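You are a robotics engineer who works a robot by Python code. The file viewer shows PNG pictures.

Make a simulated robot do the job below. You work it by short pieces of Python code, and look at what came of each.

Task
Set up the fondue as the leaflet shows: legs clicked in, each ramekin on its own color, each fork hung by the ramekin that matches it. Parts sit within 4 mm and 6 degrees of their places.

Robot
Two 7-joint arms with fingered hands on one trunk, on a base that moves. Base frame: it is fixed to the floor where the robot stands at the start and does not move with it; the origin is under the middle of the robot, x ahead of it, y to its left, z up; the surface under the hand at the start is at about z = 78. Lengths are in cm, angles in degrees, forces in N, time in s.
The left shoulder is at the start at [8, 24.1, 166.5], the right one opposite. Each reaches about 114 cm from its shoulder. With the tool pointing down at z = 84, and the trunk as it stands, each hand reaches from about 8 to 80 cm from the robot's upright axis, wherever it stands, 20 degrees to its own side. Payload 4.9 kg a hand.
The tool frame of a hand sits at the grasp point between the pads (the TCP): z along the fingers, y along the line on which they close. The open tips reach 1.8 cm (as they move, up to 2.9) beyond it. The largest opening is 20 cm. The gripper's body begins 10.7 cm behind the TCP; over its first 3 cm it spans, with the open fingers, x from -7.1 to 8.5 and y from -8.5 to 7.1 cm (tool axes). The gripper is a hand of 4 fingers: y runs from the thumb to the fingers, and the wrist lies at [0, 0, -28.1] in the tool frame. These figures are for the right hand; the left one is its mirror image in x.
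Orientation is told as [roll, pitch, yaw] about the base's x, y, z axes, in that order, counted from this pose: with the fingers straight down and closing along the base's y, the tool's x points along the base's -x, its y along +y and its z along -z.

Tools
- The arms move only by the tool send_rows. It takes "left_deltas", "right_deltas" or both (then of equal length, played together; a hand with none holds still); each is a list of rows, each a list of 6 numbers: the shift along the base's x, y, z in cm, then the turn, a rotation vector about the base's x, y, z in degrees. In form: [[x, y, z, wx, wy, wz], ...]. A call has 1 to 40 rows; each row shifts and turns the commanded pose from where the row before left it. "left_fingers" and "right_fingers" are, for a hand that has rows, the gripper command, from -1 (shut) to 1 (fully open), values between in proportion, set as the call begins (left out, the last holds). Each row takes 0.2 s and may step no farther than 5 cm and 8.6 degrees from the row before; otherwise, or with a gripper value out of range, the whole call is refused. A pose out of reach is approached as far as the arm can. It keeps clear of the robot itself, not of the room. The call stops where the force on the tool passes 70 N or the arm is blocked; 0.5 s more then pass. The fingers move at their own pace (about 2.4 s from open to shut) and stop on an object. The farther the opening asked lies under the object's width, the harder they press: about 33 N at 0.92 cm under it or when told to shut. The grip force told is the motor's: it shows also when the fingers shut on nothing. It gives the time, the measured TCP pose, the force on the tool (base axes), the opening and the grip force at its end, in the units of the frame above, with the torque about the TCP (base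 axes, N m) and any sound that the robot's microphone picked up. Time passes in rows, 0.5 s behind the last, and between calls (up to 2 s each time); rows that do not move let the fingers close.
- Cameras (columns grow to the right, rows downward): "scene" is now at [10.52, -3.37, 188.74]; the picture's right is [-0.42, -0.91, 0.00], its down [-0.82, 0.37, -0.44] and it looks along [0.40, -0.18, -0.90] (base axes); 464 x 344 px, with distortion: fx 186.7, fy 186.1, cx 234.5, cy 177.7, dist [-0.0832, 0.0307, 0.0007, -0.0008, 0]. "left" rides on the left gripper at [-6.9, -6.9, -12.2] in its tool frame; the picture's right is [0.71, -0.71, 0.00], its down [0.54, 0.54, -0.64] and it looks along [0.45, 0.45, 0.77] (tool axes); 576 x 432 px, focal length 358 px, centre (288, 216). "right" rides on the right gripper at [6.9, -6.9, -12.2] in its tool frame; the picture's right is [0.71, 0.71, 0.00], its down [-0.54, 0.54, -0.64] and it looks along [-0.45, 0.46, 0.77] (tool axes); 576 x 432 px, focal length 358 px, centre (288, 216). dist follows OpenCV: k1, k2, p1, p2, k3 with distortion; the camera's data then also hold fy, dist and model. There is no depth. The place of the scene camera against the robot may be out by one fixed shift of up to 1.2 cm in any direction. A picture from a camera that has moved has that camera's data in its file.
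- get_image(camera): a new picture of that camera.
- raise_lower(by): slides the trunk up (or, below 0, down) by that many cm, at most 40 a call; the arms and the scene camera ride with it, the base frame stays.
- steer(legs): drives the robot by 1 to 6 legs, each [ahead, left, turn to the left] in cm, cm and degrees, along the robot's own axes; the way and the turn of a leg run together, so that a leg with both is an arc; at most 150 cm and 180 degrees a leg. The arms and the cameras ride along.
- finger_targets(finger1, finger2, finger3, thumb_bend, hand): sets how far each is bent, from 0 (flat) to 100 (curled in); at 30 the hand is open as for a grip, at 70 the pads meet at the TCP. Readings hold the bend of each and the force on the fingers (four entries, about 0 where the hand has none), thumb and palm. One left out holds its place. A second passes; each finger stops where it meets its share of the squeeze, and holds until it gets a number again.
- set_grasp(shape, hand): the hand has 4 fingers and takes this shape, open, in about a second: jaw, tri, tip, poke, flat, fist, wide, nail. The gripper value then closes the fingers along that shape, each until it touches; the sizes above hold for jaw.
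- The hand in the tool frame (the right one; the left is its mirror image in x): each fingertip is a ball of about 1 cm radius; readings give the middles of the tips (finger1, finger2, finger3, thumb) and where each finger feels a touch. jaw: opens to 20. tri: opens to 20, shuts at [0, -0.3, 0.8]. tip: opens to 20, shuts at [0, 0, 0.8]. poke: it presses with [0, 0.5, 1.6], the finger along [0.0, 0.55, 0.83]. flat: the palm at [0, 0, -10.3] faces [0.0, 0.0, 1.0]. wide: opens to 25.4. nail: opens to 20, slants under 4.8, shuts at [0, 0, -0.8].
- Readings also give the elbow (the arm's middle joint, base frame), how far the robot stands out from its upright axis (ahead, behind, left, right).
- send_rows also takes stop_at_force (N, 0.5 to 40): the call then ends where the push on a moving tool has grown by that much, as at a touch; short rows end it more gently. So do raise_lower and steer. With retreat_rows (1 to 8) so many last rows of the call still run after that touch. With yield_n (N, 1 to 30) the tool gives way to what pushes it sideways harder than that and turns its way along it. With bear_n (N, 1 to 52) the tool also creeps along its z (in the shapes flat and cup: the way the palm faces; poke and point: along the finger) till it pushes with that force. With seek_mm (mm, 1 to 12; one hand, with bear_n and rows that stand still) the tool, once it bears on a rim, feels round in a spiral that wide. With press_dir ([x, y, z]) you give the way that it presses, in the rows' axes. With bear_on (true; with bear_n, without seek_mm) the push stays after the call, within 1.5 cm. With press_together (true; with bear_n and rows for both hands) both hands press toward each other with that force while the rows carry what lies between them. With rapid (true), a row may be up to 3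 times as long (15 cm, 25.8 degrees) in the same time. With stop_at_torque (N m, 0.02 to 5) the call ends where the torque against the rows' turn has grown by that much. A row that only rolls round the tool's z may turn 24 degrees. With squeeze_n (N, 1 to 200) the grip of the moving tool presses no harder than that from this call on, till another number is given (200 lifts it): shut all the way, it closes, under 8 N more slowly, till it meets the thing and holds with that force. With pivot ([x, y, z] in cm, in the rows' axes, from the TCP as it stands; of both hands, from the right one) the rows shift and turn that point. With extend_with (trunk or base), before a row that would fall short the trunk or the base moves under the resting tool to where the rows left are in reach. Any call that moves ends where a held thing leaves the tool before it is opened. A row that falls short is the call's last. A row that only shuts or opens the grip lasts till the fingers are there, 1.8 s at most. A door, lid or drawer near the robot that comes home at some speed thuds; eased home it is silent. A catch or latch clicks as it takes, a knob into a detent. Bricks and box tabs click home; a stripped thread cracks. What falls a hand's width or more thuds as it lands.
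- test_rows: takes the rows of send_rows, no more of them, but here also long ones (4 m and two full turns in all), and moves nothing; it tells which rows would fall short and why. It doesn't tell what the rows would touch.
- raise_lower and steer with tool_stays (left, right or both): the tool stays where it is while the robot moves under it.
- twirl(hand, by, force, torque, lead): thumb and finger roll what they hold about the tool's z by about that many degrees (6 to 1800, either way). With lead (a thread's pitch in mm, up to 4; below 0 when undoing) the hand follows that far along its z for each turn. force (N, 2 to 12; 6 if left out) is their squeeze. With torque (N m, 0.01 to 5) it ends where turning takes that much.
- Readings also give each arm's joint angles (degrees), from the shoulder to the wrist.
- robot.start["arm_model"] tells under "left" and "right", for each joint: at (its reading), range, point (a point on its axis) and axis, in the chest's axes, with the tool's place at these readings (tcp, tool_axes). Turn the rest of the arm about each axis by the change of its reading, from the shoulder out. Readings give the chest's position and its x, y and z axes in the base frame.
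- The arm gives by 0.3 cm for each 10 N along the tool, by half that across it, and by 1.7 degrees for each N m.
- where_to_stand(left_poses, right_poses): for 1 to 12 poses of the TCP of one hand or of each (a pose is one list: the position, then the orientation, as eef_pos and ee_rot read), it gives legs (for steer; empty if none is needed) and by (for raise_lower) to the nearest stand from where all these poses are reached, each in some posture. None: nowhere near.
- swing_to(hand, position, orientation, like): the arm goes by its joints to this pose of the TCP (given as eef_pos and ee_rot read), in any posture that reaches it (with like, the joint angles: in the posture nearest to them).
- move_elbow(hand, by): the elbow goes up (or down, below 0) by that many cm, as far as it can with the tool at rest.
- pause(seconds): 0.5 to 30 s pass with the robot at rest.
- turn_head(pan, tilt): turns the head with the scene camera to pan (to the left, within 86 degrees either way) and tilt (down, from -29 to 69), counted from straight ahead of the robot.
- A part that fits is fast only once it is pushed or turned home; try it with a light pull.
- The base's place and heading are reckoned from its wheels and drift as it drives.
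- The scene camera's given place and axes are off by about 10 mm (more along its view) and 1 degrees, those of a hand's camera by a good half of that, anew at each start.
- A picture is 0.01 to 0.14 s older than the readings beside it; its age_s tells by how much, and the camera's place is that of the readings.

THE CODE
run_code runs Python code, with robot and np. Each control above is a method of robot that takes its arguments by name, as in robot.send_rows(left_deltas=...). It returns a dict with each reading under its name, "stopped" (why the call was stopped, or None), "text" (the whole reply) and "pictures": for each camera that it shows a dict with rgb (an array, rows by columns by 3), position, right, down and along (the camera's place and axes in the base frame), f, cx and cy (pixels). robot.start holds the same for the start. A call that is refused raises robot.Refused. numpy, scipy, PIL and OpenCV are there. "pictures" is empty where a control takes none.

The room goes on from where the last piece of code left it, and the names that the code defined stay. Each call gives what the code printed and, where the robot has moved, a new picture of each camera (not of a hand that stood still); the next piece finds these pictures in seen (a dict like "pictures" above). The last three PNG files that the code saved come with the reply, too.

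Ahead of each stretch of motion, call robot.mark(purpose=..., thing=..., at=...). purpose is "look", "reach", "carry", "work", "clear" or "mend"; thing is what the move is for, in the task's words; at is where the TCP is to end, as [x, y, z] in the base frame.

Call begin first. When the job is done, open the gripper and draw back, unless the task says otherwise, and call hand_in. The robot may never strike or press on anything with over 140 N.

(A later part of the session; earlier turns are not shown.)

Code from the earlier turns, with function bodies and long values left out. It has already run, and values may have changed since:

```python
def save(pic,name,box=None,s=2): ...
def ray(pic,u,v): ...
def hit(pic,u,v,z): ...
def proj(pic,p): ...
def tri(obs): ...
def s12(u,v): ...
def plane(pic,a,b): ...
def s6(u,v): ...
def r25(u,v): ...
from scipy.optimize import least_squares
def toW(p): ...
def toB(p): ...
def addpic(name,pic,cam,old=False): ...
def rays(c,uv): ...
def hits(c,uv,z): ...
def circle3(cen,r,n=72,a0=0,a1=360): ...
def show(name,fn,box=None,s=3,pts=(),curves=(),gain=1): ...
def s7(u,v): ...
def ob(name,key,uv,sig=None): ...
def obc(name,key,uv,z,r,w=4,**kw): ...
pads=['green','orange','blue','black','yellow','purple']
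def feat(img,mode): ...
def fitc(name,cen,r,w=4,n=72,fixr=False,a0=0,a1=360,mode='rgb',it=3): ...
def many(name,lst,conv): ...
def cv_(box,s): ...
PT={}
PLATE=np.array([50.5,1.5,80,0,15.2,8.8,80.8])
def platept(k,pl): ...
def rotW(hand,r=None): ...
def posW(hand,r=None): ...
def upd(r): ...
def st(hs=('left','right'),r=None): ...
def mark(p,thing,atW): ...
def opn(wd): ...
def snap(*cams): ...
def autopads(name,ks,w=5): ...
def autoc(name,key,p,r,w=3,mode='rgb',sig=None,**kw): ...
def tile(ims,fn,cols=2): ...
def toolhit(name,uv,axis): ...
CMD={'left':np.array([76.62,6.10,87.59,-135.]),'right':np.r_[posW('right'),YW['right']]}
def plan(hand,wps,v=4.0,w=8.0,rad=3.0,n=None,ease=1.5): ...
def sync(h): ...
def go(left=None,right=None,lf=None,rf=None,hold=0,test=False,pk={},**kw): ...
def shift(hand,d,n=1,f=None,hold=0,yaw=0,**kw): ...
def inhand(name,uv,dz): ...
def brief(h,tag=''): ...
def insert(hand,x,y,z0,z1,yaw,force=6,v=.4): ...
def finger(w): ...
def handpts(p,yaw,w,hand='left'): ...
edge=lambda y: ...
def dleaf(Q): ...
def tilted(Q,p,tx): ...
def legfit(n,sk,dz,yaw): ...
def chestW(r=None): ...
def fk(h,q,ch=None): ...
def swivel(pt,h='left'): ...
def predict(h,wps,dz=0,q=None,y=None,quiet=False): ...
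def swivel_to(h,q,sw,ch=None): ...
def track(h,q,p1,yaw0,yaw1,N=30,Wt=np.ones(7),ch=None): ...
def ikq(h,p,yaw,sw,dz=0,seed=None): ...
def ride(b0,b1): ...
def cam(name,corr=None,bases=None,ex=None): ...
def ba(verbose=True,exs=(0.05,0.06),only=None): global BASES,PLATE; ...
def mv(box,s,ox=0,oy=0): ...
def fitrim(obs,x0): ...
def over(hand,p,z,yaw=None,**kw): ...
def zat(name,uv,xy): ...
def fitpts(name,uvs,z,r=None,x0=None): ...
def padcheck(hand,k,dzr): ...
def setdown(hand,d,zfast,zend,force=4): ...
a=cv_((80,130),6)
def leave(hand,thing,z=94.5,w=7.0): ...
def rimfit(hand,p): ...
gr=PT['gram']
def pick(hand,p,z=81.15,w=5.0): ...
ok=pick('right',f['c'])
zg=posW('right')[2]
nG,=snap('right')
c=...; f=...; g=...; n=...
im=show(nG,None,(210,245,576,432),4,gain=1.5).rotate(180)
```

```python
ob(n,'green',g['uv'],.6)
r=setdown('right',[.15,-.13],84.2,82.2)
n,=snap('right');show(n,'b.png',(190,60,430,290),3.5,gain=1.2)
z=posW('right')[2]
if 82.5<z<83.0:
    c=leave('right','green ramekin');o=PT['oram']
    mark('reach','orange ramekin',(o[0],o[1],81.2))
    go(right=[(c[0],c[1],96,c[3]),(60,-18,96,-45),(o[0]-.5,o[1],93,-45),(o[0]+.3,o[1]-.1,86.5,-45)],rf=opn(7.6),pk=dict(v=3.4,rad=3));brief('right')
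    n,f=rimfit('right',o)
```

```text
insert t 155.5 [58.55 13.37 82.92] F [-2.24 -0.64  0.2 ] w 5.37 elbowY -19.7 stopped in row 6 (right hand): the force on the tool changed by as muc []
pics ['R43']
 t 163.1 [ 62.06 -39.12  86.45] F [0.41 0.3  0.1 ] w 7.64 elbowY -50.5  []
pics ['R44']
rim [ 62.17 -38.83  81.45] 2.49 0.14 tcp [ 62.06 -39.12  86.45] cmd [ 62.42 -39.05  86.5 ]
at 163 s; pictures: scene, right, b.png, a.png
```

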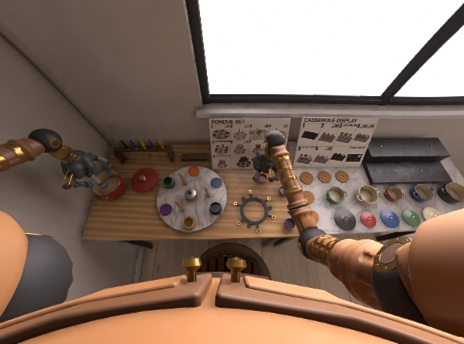

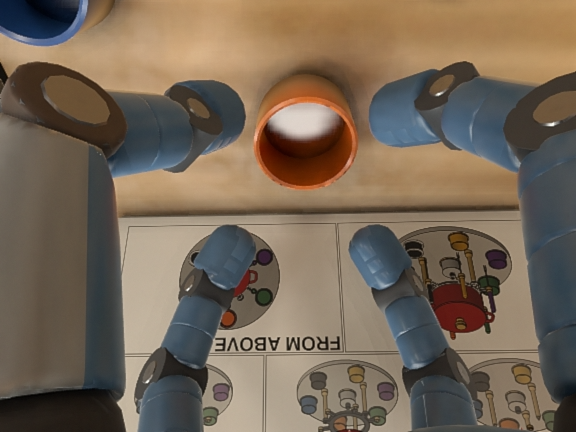

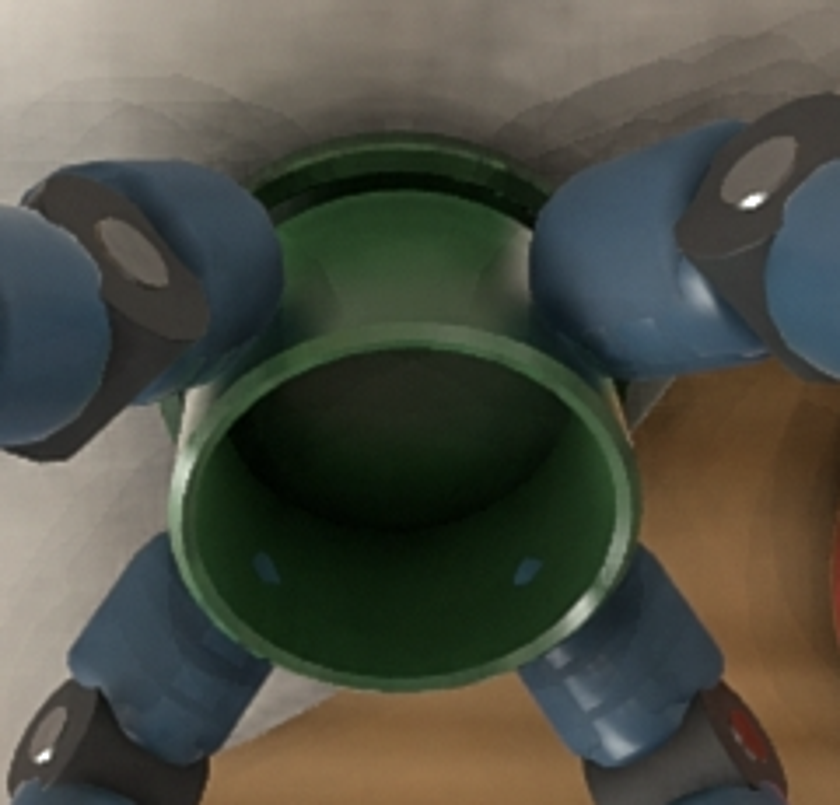

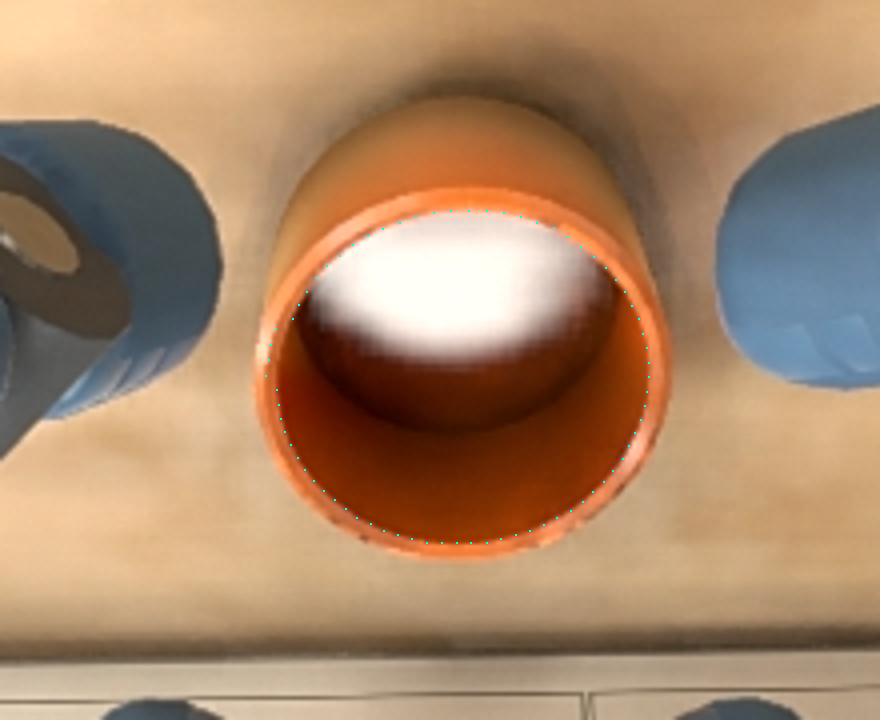

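```python
ok=pick('right',f['c']);zg=posW('right')[2]
if ok:
    c=CMD['right'].copy();p=platept('orange',PLATE);Yo=16.4
    mark('carry','orange ramekin',(p[0],p[1],83))
    go(right=[(c[0],c[1],88,-45),(62,-20,96,-10),(p[0]+.3,p[1]-.25,96,Yo),(p[0]+.3,p[1]-.25,88.7,Yo)],pk=dict(v=3.2,rad=3),hold=1);brief('right')
    n,g,f=padcheck('right','orange',81.45-zg)
```

```text
down t 164.5 [ 62.2  -38.55  81.34] F [-0.71  0.12 -0.9 ] w 7.64 elbowY -50.2  []
grip 5.44 [16.1 16.  16.3 15.8] [0.03 0.01 0.69]
 t 170.5 [66.42  0.47 88.75] F [ 0.92  0.1  -1.2 ] w 5.33 elbowY -34.4  []
pics ['R45']
pad [66.25  0.32 80.05] [-0.08  0.05] 0.25 rim [-0.08 -0.05  0.12] 2.53 0.28 off [-0.1  -0.09] pad-tcp [-0.18 -0.14]
at 171 s; pictures: scene, right, a.png
```

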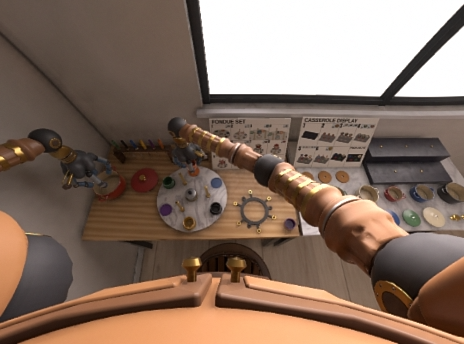

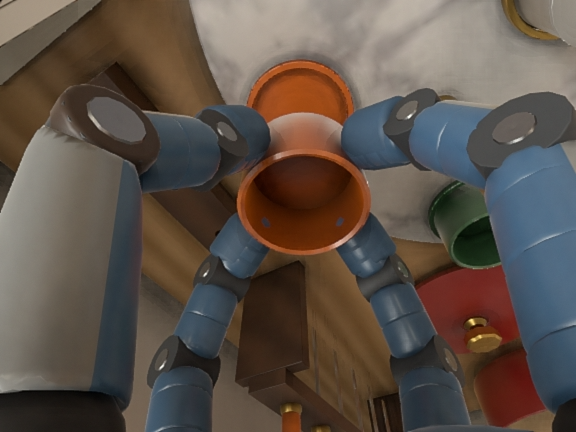

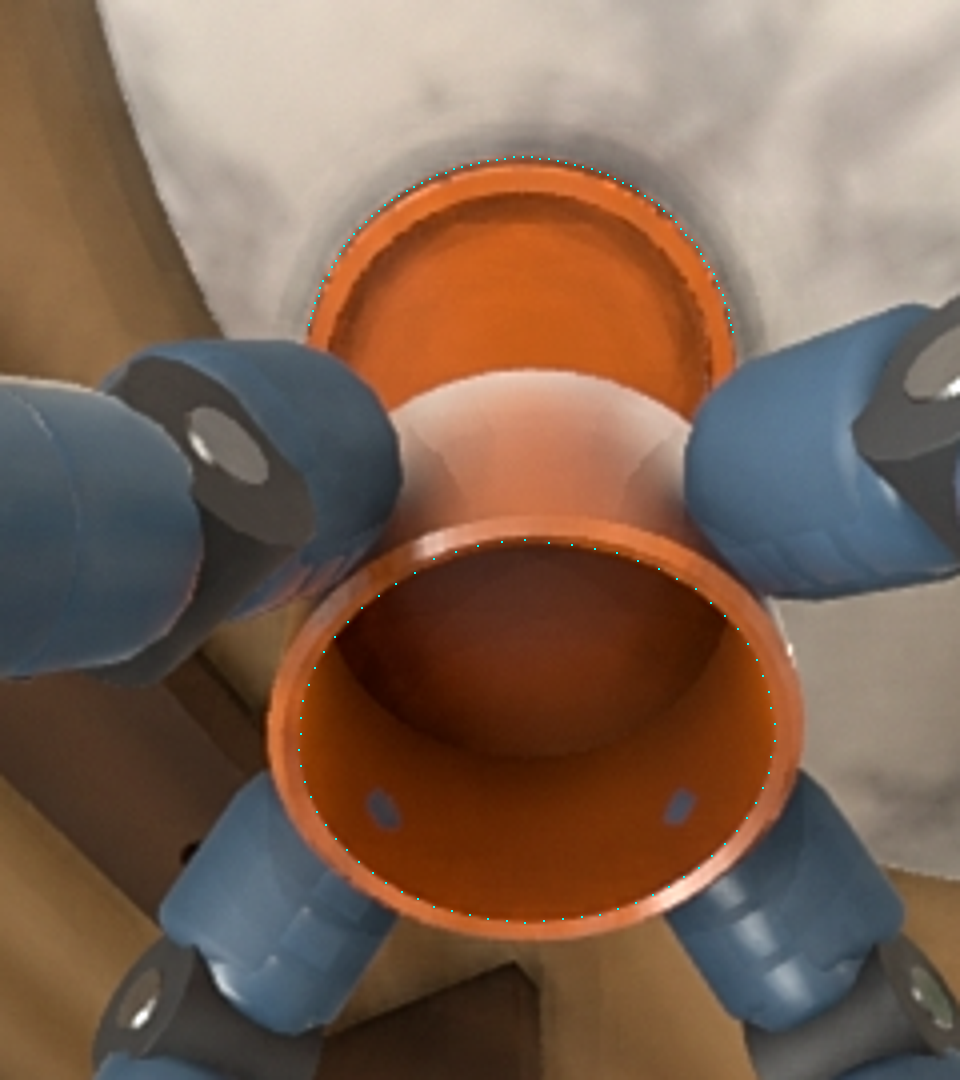

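```python
def setdown(hand,d,zfast,zend,force=4):
    c=CMD[hand].copy();want=posW(hand)[:2]+d;x,y=c[0]+d[0],c[1]+d[1]
    go(**{hand:[(x,y,zfast,c[3])]},pk=dict(v=2));e=(want-posW(hand)[:2])*.6;print('residual',e/.6)
    return insert(hand,x+e[0],y+e[1],zfast-.3,zend,c[3],force=force,v=.4)
r=setdown('right',[-.11,-.1],84.3,82.3)
n,=snap('right');show(n,'b.png',(190,60,430,290),3.5,gain=1.2)
z=posW('right')[2]
if 82.6<z<83.2:
    c=leave('right','orange ramekin');o=np.array([54.05,-50.9]);Yb=16.8
    mark('reach','blue ramekin',(o[0],o[1],81.2))
    go(right=[(c[0],c[1],95.5,c[3]),(61,-20,95.5,Yb),(o[0]+.3,o[1]+1,92,Yb),(o[0]+.3,o[1],86.5,Yb)],rf=opn(7.6),pk=dict(v=3.4,rad=3));brief('right')
    n,f=rimfit('right',o)
```

```text
residual [0.1  0.18]
insert t 173.7 [66.35  0.41 83.02] F [0.55 0.44 0.3 ] w 5.34 elbowY -32.7 stopped in row 7 (right hand): the force on the tool changed by as muc []
pics ['R46']
 t 180.0 [ 53.86 -50.8   86.79] F [-0.35 -0.22  0.4 ] w 7.51 elbowY -68.1  []
pics ['R47']
rim [ 54.2  -50.96  81.45] 2.5 0.24 tcp [ 53.86 -50.8   86.79] cmd [ 54.35 -50.9   86.5 ]
at 180 s; pictures: scene, right, b.png, a.png
```

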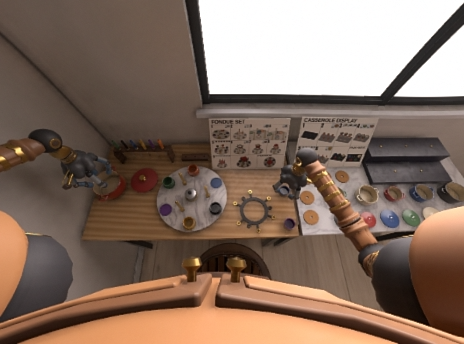

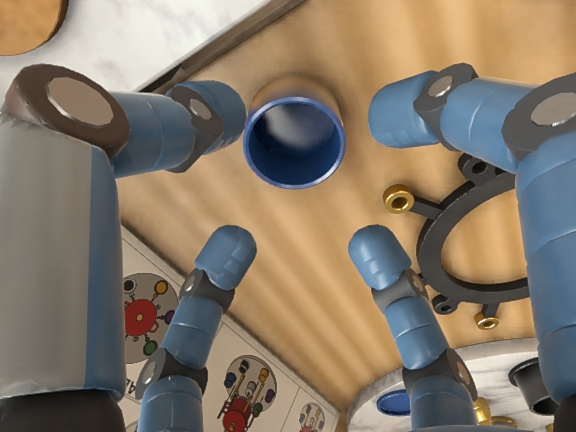

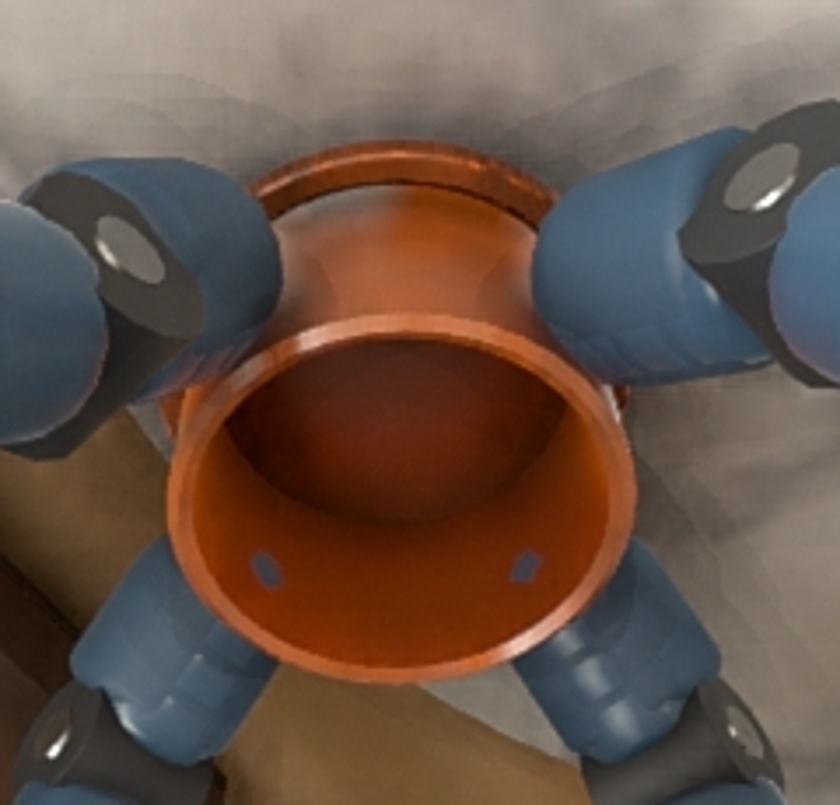

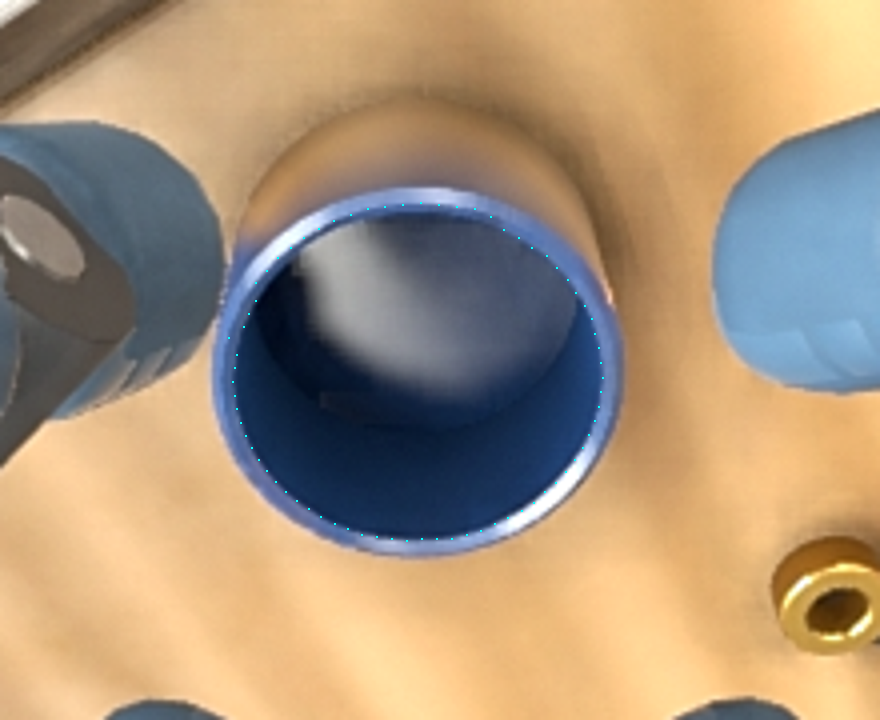

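```python
nB=n
ok=pick('right',f['c']);zg=posW('right')[2]
if ok:
    c=CMD['right'].copy();p=platept('blue',PLATE)
    mark('carry','blue ramekin',(p[0],p[1],83))
    go(right=[(c[0],c[1],88,Yb),(60,-26,92,Yb),(p[0]+.3,p[1]-.2,92,Yb),(p[0]+.3,p[1]-.2,88.7,Yb)],pk=dict(v=3.2,rad=3),hold=1);brief('right')
    n,g,f=padcheck('right','blue',81.45-zg)
```

```text
down t 181.2 [ 54.23 -50.71  81.32] F [-0.21 -0.08  0.6 ] w 7.51 elbowY -67.1  []
grip 5.18 [7.6 7.8 7.6 7.6] [-0.04  0.03  0.72]
 t 186.9 [ 59.03 -13.05  88.77] F [-0.14 -0.15 -0.1 ] w 5.23 elbowY -47.5  []
pics ['R48']
pad [ 59.16 -13.14  80.05] [ 0.05 -0.06] 0.28 rim [0.1  0.   0.16] 2.5 0.18 off [ 0.04 -0.09] pad-tcp [ 0.14 -0.08]
at 187 s; pictures: scene, right, a.png
```

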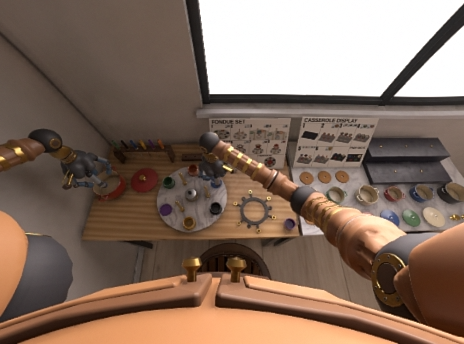

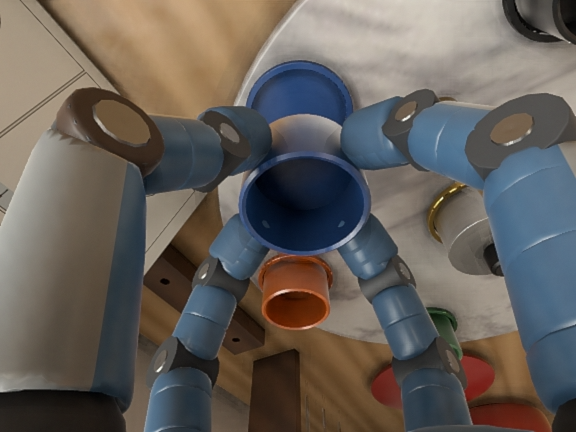

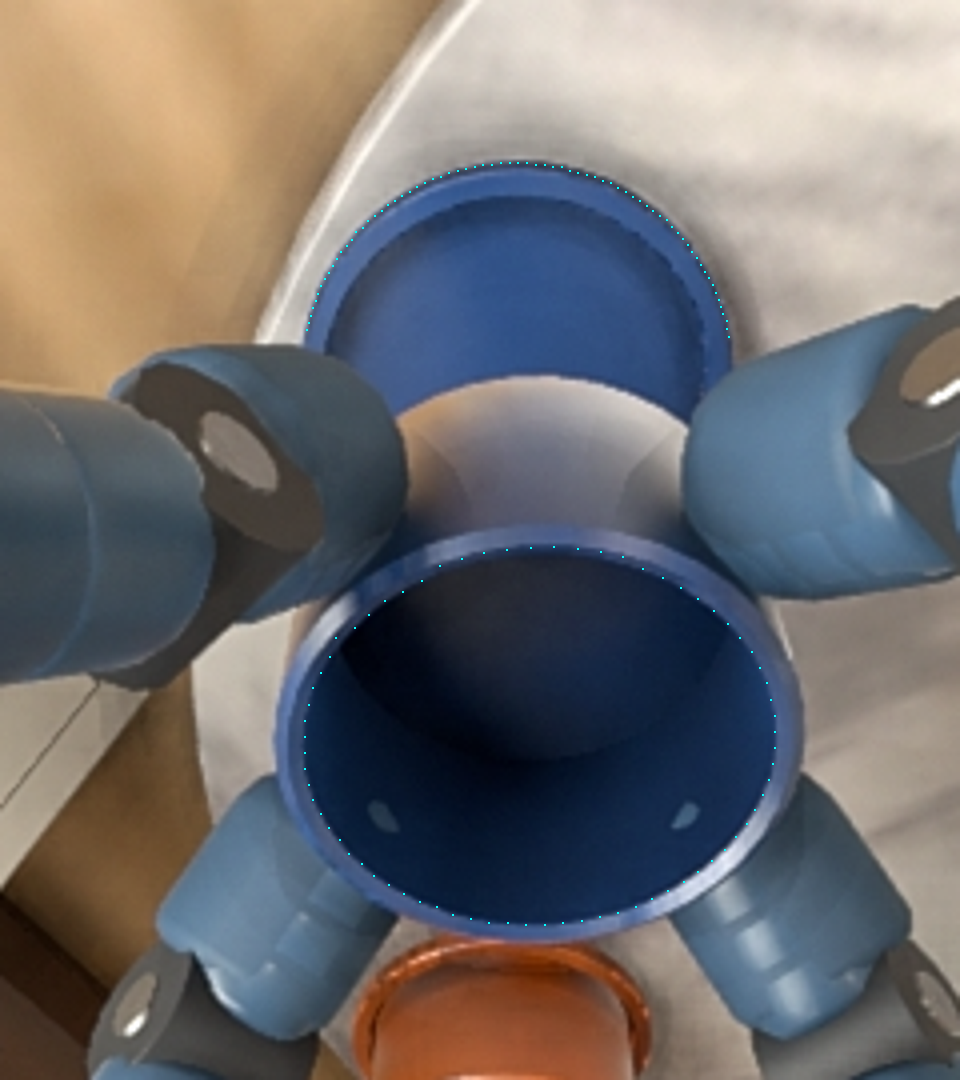

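```python
r=setdown('right',[.06,-.08],84.3,82.3)
n,=snap('right');show(n,'b.png',(190,60,430,290),3.5,gain=1.2)
z=posW('right')[2]
if 82.6<z<83.2:
    c=leave('right','blue ramekin');o=np.array([36.2,-51.8])
    q=predict('right',[(c[0],c[1],94.5,Yb),(o[0],o[1],92,Yb),(o[0],o[1],81,Yb)])
    mark('reach','purple ramekin',(o[0],o[1],81.2))
    go(right=[(c[0],c[1],95,c[3]),(54,-24,94,Yb),(o[0]+1,o[1]+1,91,Yb),(o[0]+.3,o[1],86.5,Yb)],rf=opn(7.6),pk=dict(v=3.2,rad=3));st(['right'])
    n,f=rimfit('right',o);nP=n
```

```text
residual [-0.08 -0.19]
insert t 189.9 [ 59.26 -13.16  82.95] F [-0.77 -0.1   0.4 ] w 5.24 elbowY -47.3 stopped in row 6 (right hand): the force on the tool changed by as muc []
pics ['R49']
[ 59.42 -13.47  94.5   16.8 ] elbow [ 37.15 -47.96 115.93] maxY -46.9 sw 36 q [  16.   33.  -71.   95.   32. -104.  -46.]
[ 36.2 -51.8  92.   16.8] elbow [  4.29 -78.48 124.03] maxY -49.8 sw 66 q [ 107.   54. -137.  135.   34.  -90.  -63.]
[ 36.2 -51.8  81.   16.8] elbow [  4.69 -76.31 121.57] maxY -76.3 sw 67 q [ 107.   50. -143.  120.   28.  -78.  -65.]
t 195.7 stopped: None
right W [ 36.14 -51.51  86.53] rp [-0.   0.1] yaw 16.7 F [-0.    0.14  0.3 ] T [ 0.02 -0.03  0.01] w 7.72 g 0.0
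   ff [0.0, 0.0, 0.0, 0.1, 0.1, 0.0] tips [[4.76, 0.07, 0.72], [-0.02, 4.73, 0.8], [-4.67, 0.04, 0.77], [0.03, -4.77, 0.74]] 
   q [93.6, 60.6, -141.4, 127.8, 34.0, -76.2, -50.8] elbow [ 11.86 -82.64 127.66]
   > right joints allow a turn about the tool's z of: [230.0, -140.0]
   > stops so far: 1
pics ['R50']
rim [ 36.05 -51.64  81.45] 2.54 0.38 tcp [ 36.14 -51.51  86.53] cmd [ 36.5 -51.8  86.5]
at 196 s; pictures: scene, right, b.png, a.png
```

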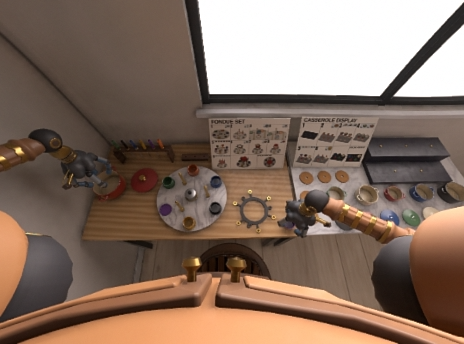

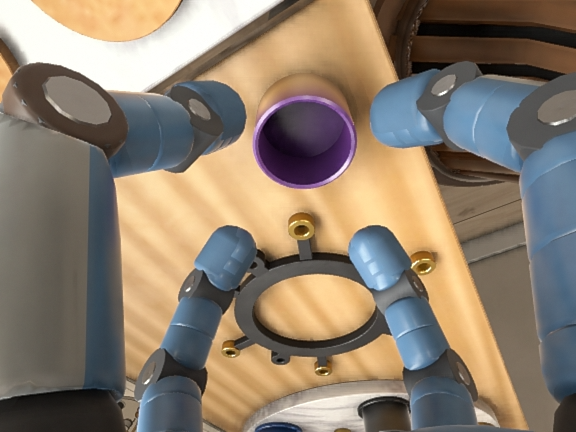

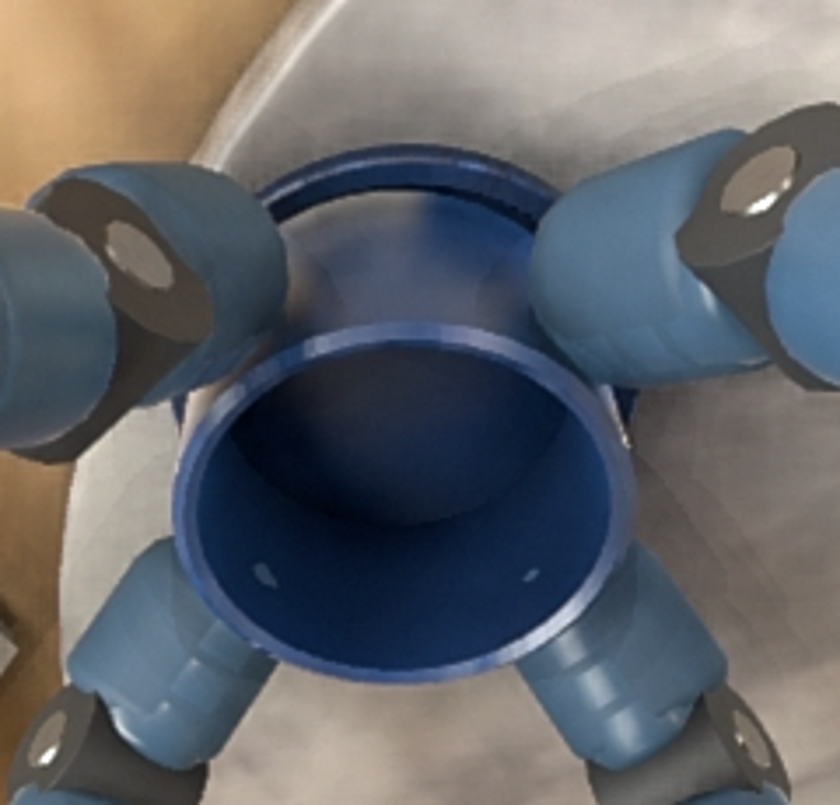

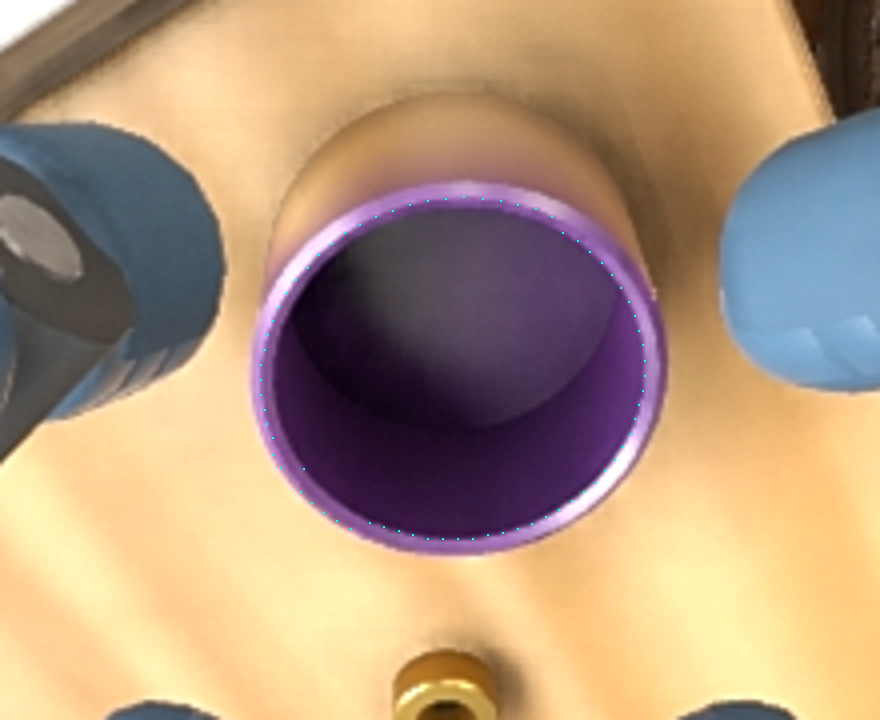

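```python
ok=pick('right',f['c'],w=4.95);zg=posW('right')[2]
c=CMD['right'].copy();p=platept('purple',PLATE);Yp=-43.6
wp=[(c[0],c[1],88,Yb),(40,-22,97,-15),(p[0]+.3,p[1]-.25,97,Yp),(p[0]+.3,p[1]-.25,88.7,Yp)]
go(right=wp,test=True);q=predict('right',wp)
t=robot.test_rows(right_deltas=plan('right',wp))['text']
if ok and t.startswith('every'):
    mark('carry','purple ramekin',(p[0],p[1],83))
    go(right=wp,pk=dict(v=3.4,rad=3),hold=1);st(['right'])
    n,g,f=padcheck('right','purple',81.45-zg)
```

```text
down t 197.0 [ 35.91 -51.73  81.07] F [ 0.92  0.1  -0.6 ] w 7.72 elbowY -81.6  []
grip 5.36 [11.1 12.9 12.1 12.4] [-0.05  0.03  0.65]
22 every row is in reach
[ 36.32 -51.86  88.    16.8 ] elbow [ 11.74 -82.94 128.81] maxY -81.3 sw 82 q [  94.   62. -140.  129.   36.  -77.  -51.]
[ 40 -22  97 -15] elbow [ 23.55 -57.36 111.27] maxY -57.4 sw 28 q [  59.   24. -114.  127.   25. -115.   -7.]
[ 43.49  12.53  97.   -43.6 ] elbow [ 37.55 -28.07 120.24] maxY -28.1 sw 37 q [ -27.   41.  -58.   80.   35. -102.   39.]
[ 43.49  12.53  88.7  -43.6 ] elbow [ 35.8  -28.06 118.91] maxY -28.1 sw 38 q [-28.  38. -60.  71.  33. -92.  37.]
t 204.1 stopped: None
right W [43.1  12.76 88.69] rp [-0.1  0.1] yaw -43.8 F [-0.33 -0.65 -0.6 ] T [ 0.    0.   -0.01] w 5.36 g 15.6
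   ff [10.6, 13.3, 11.3, 0.0, 12.5, 0.1] tips [[3.27, -0.03, 0.53], [0.07, 3.52, 0.74], [-3.47, -0.04, 0.67], [-0.01, -3.33, 0.68]] 
   q [-23.3, 44.9, -74.5, 71.9, 42.9, -87.4, 43.5] elbow [ 39.73 -28.7  121.64]
   > right_touch: [[2.67, 0.1, 0.52], [0.02, 2.79, 0.69], [-2.81, 0.01, 0.69], [-0.04, -2.54, 0.65]]
   > right joints allow a turn about the tool's z of: [140.0, -230.0]
   > stops so far: 1
pics ['R51']
pad [42.97 12.84 80.05] [-0.22  0.06] 0.39 rim [-0.14  0.02  0.37] 2.46 0.1 off [0.01 0.05] pad-tcp [-0.13  0.07]
at 204 s; pictures: scene, right, a.png
```

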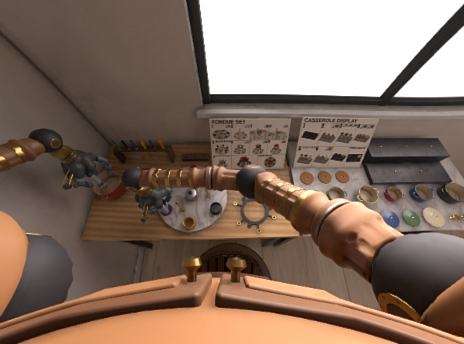

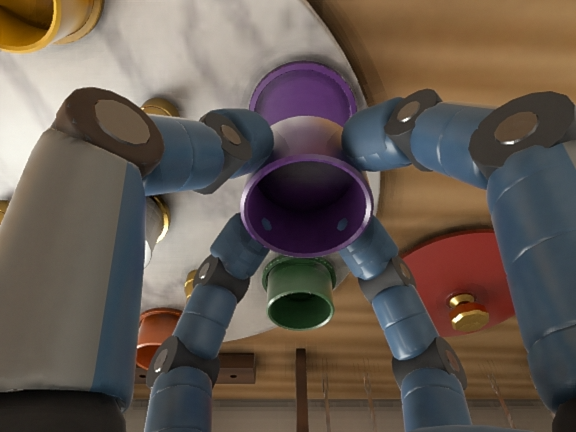

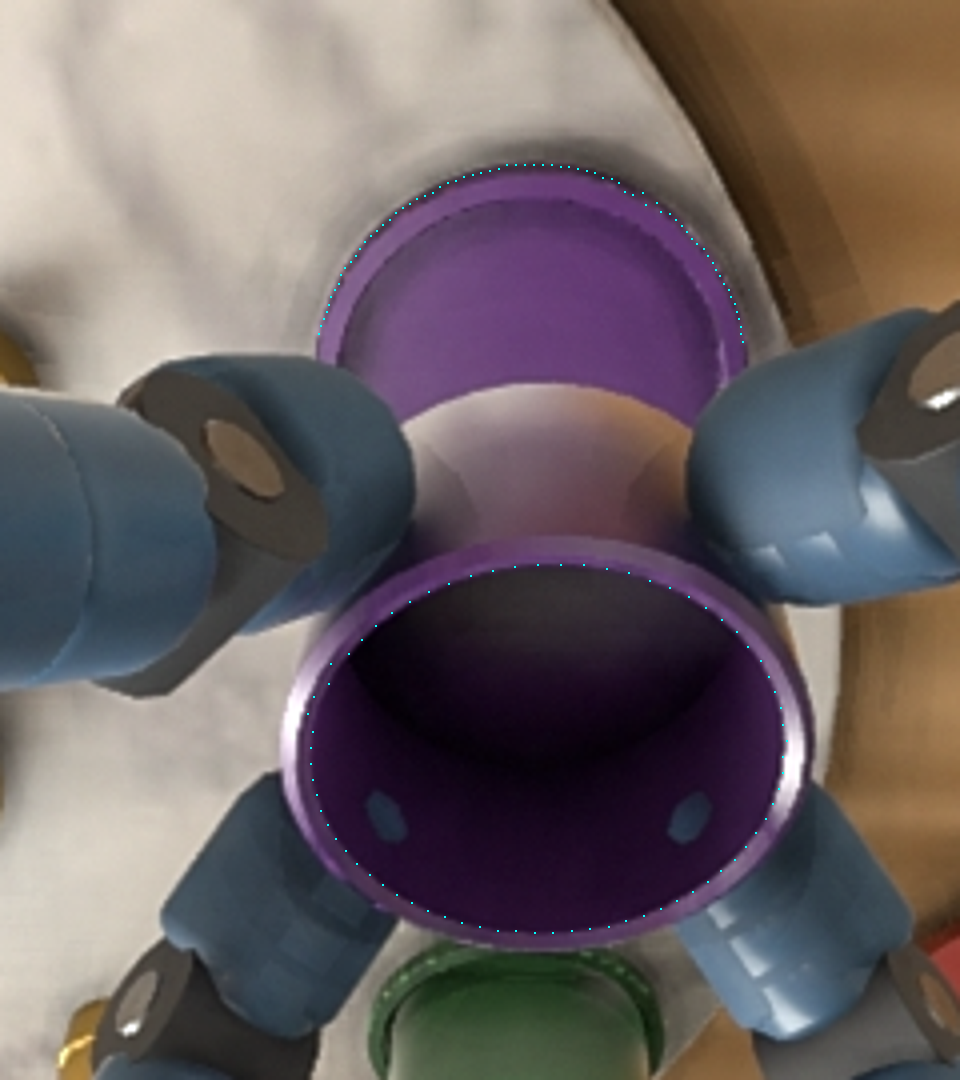

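```python
r=setdown('right',[.0,.06],84.2,82.2)
n,=snap('right');show(n,'c.png',(190,60,430,290),3,gain=1.2)
show(nP,'a.png',(200,200,450,390),6,gain=1.1)
tile([show(nB,None,(370,140,530,340),4,gain=1.1),show('R38',None,(0,0,160,110),5,gain=1.1)],'b.png')
```

```text
residual [-0.05 -0.17]
insert t 207.2 [43.28 12.82 82.86] F [-0.57 -0.02  0.2 ] w 5.43 elbowY -27.8 stopped in row 7 (right hand): the force on the tool changed by as muc []
pics ['R52']
at 207 s; pictures: scene, right, c.png, a.png, b.png
```

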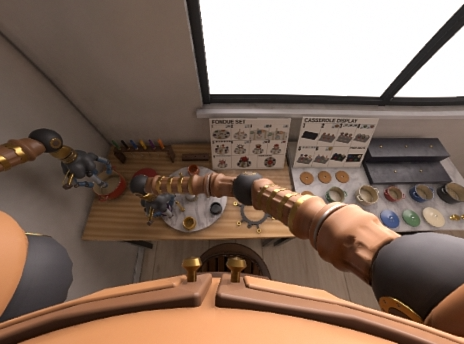

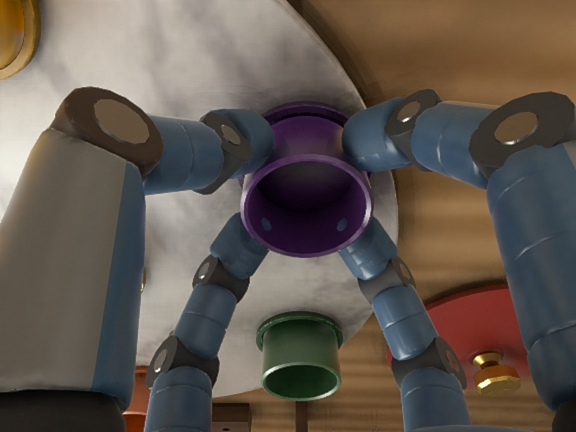

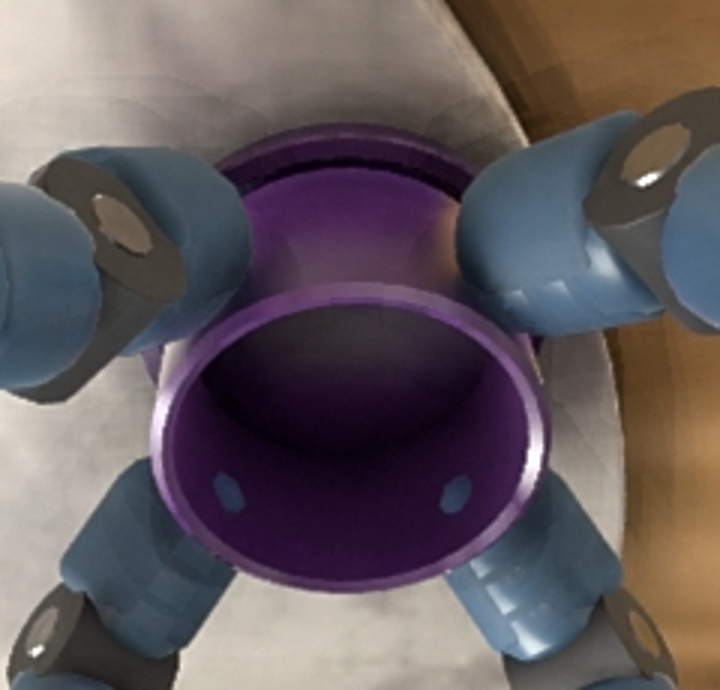

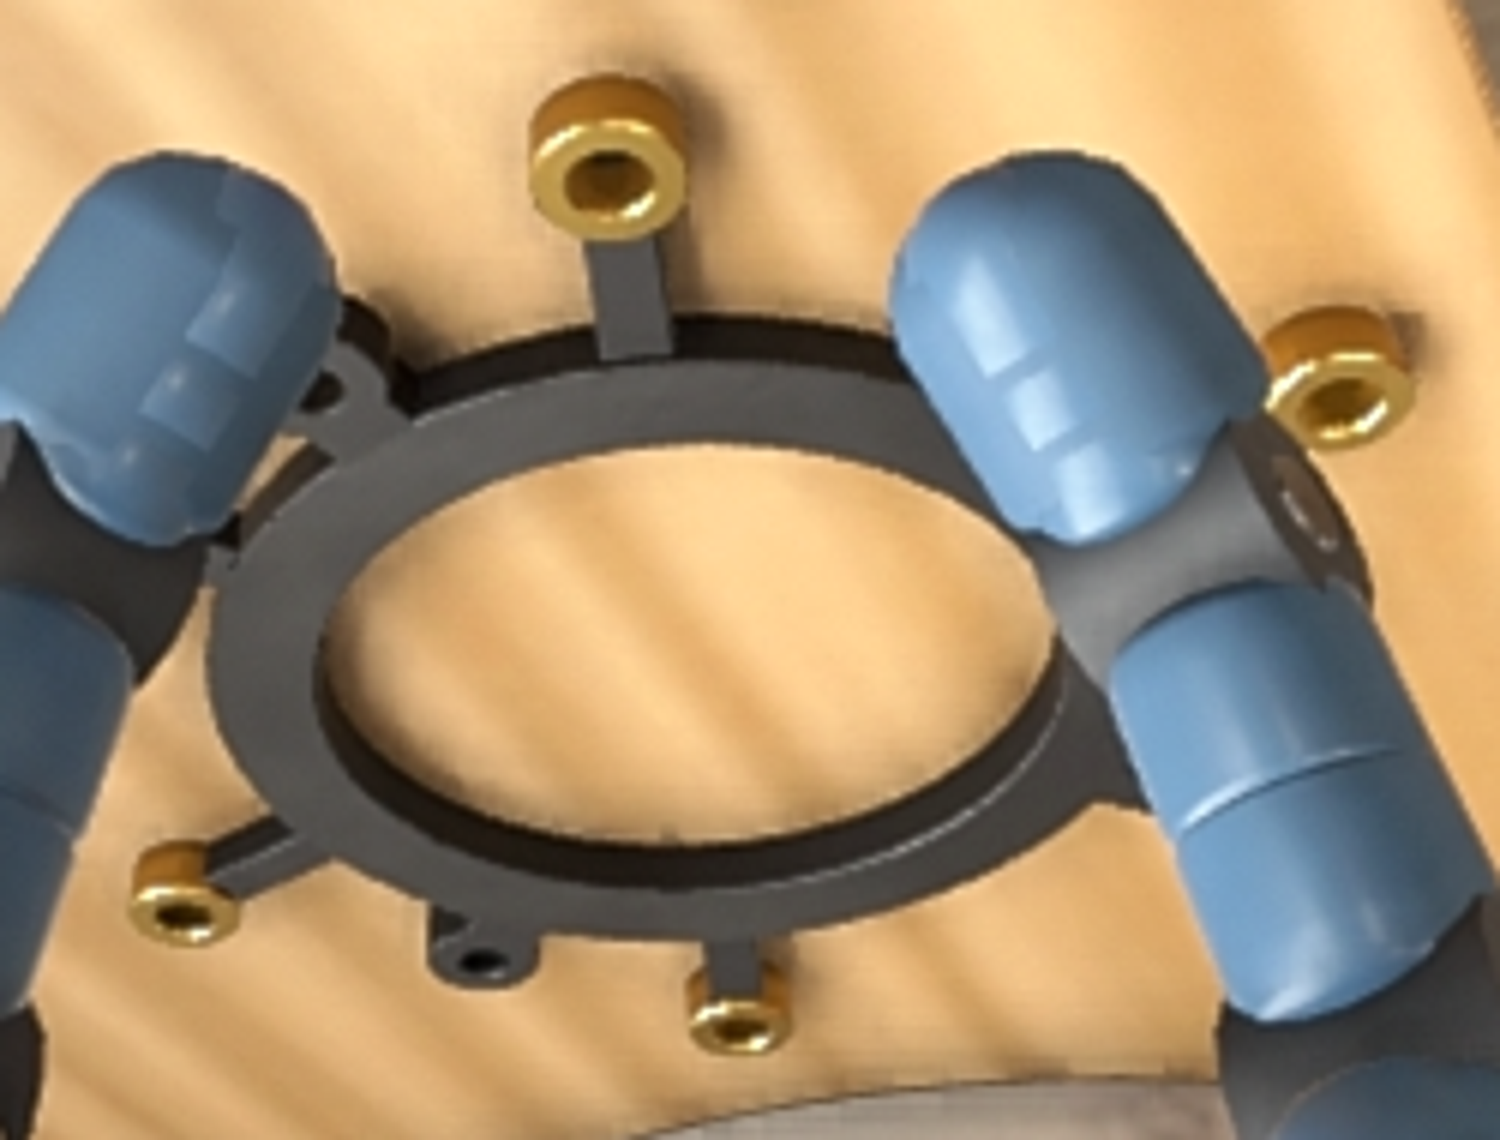

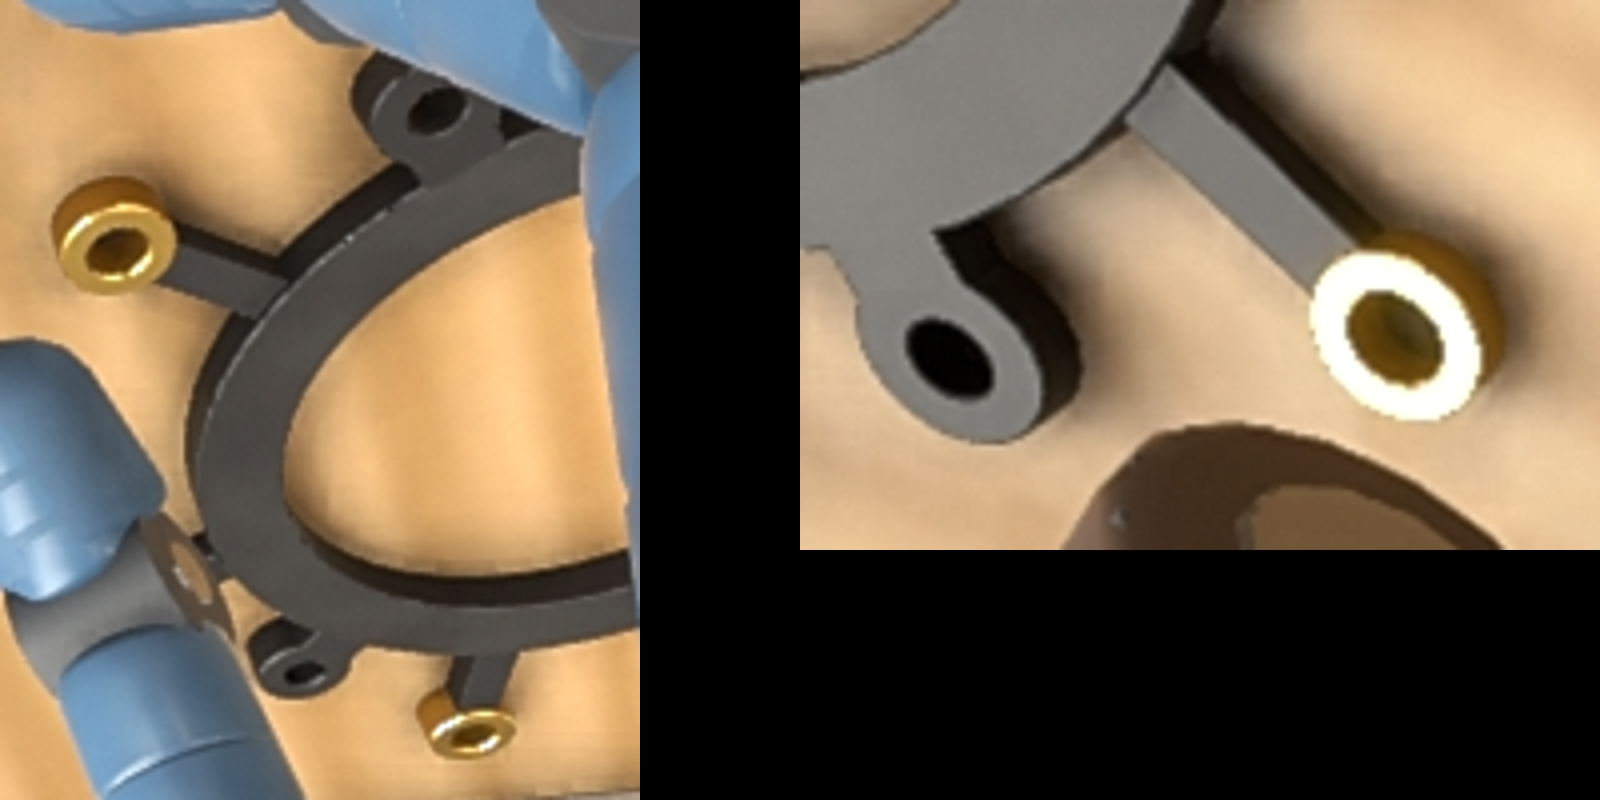

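```python
aP=mv((200,200),6);aB=mv((370,140),4);a38=mv((0,0),5,800);aR2=mv((230,0),4);aR1=mv((400,0),4)
RO=[(nP,'e',aP(609,183)),(nP,'e',aP(1345,405)),(nP,'e',aP(184,914)),(nP,'e',aP(737,1026)),(nP,'l',aP(482,961)),
(nB,'e',aB(118,250)),(nB,'l',aB(438,110)),(nB,'l',aB(306,671)),(nB,'e',aB(472,736)),
('R38','l',a38(950,358)),('R38','e',a38(1396,337)),
('R2','e',aR2(871,77)),('R2','e',aR2(940,523)),('R2','l',aR2(1161,523)),('R2','e',aR2(1357,566)),('R1','e',aR1(93,326)),('R1','l',aR1(263,323)),('R1','e',aR1(417,356))]
def ringpt(x,kind,k):
    a=np.radians(x[3]+(60*k if kind=='e' else 30+120*k));r=x[4] if kind=='e' else x[5];return np.array([x[0]+r*np.cos(a),x[1]+r*np.sin(a),x[2]+(x[6] if kind=='e' else 0)])
def fitring(RO,x0,free=range(7)):
    x0=np.array(x0,float);free=list(free);ks=[]
    for n_,kind,uv in RO:
        K=range(6 if kind=='e' else 3);ks.append(int(np.argmin([np.linalg.norm(proj(cam(n_),ringpt(x0,kind,k))[0]-uv) for k in K])))
    cs={n_:cam(n_) for n_,_,_ in RO}
    def f(y):
        x=x0.copy();x[free]=y;return np.concatenate([proj(cs[n_],ringpt(x,kind,k))[0]-uv for (n_,kind,uv),k in zip(RO,ks)])
    s=least_squares(f,x0[free],loss='soft_l1');x=x0.copy();x[free]=s.x;print(x,'rms',np.sqrt((s.fun**2).mean()).round(2),ks);return x
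RG=fitring(RO,[42.8,-33,79.2,14,11.2,8.8,0])
print('outer',fitpts(nP,[aP(*p) for p in [(212,650),(260,510),(440,405),(560,372),(760,358),(880,378),(1050,835),(900,905),(640,940),(400,895),(260,790)]],RG[2]))
print('inner',fitpts(nP,[aP(*p) for p in [(315,670),(380,550),(540,465),(700,443),(900,470),(1020,540),(1065,680),(950,820),(700,887),(450,840)]],RG[2]))
print('bottom edge',zat(nP,aP(740,313),hits(cam(nP),aP(740,357),RG[2])[0][:2]))
print('eye',fitpts('R38',[a38(*p) for p in [(1311,320),(1380,249),(1481,355),(1415,421)]],RG[2]+RG[6]),fitpts('R38',[a38(*p) for p in [(1345,328),(1385,290),(1446,347),(1408,386)]],RG[2]+RG[6]))
print('lug',fitpts('R38',[a38(*p) for p in [(858,315),(930,425),(1000,442),(1043,385),(1000,310)]],RG[2]),fitpts('R38',[a38(*p) for p in [(906,342),(930,317),(996,375),(970,400)]],RG[2]))
print('arm',np.linalg.norm(hits(cam('R38'),a38(1127,122),RG[2])-hits(cam('R38'),a38(1167,65),RG[2])),'neck',np.linalg.norm(hits(cam('R38'),a38(830,248),RG[2])-hits(cam('R38'),a38(932,232),RG[2])))
```

```text
[ 43.56 -33.94  78.89   9.48  10.84   8.85  -0.01] rms 0.8 [4, 3, 0, 1, 0, 5, 2, 0, 1, 0, 1, 5, 0, 0, 1, 0, 0, 1]
outer (array([ 43.66, -34.06,   7.52]), np.float64(0.15389462447450875))
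inner (array([ 43.58, -34.08,   5.81]), np.float64(0.043689282107162164))
bottom edge [ 39.73 -40.52  78.09]
eye (array([ 47.36, -23.75,   0.99]), np.float64(0.012355001590596437)) (array([ 47.38, -23.75,   0.57]), np.float64(0.011978619132038237))
lug (array([ 50.4 , -28.27,   1.01]), np.float64(0.002386093604151096)) (array([ 50.4 , -28.27,   0.49]), np.float64(0.001617105613071823))
arm 0.8681364569572834 neck 1.2754044513167033
at 207 s; pictures: none, as the robot has not moved
```

```python
c=leave('right','purple ramekin');Yr=RG[3]+45-90
go(right=[(c[0],c[1],95.5,c[3])],pk=dict(v=3.2));nPu,=snap('right')
mark('reach','ring',(RG[0],RG[1],79.8))
go(right=[(43.5,-16,96,-38),(RG[0]+.35,RG[1]-.15,94,Yr),(RG[0]+.35,RG[1]-.15,85,Yr)],rf=opn(16.8),pk=dict(v=3.2,rad=4));st(['right'])
n,=snap('right')
def ringcurves(x):
    return [circle3(x[:3],7.5,120),circle3(x[:3],5.8,100)]+[circle3(ringpt(x,'e',k),.56,16) for k in range(6)]+[circle3(ringpt(x,'l',k),.48,16) for k in range(3)]
show(n,'a.png',None,2.6,curves=ringcurves(RG),gain=1.1)
show(nPu,'b.png',(190,20,420,330),3,curves=[circle3(np.r_[platept(k,PLATE)[:2],83.2],2.77) for k in pads],gain=1.3)
```

```text
pics ['R53']
t 214.5 stopped: None
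right W [ 43.55 -33.87  84.75] rp [-0.2  0.3] yaw -35.3 F [-0.7  -0.17  0.2 ] T [0.   0.   0.03] w 16.65 g 0.0
   ff [0.0, 0.1, 0.1, 0.1, 0.0, 0.0] tips [[9.38, 0.04, 0.76], [0.02, 9.34, 0.97], [-9.34, -0.03, 0.82], [0.02, -9.36, 0.79]] 
   q [62.2, 49.1, -129.0, 117.2, 36.5, -82.9, 19.0] elbow [ 29.79 -72.2  121.31]
   > right joints allow a turn about the tool's z of: [180.0, -230.0]
   > stops so far: 1
pics ['R54']
at 214 s; pictures: scene, right, a.png, b.png
```

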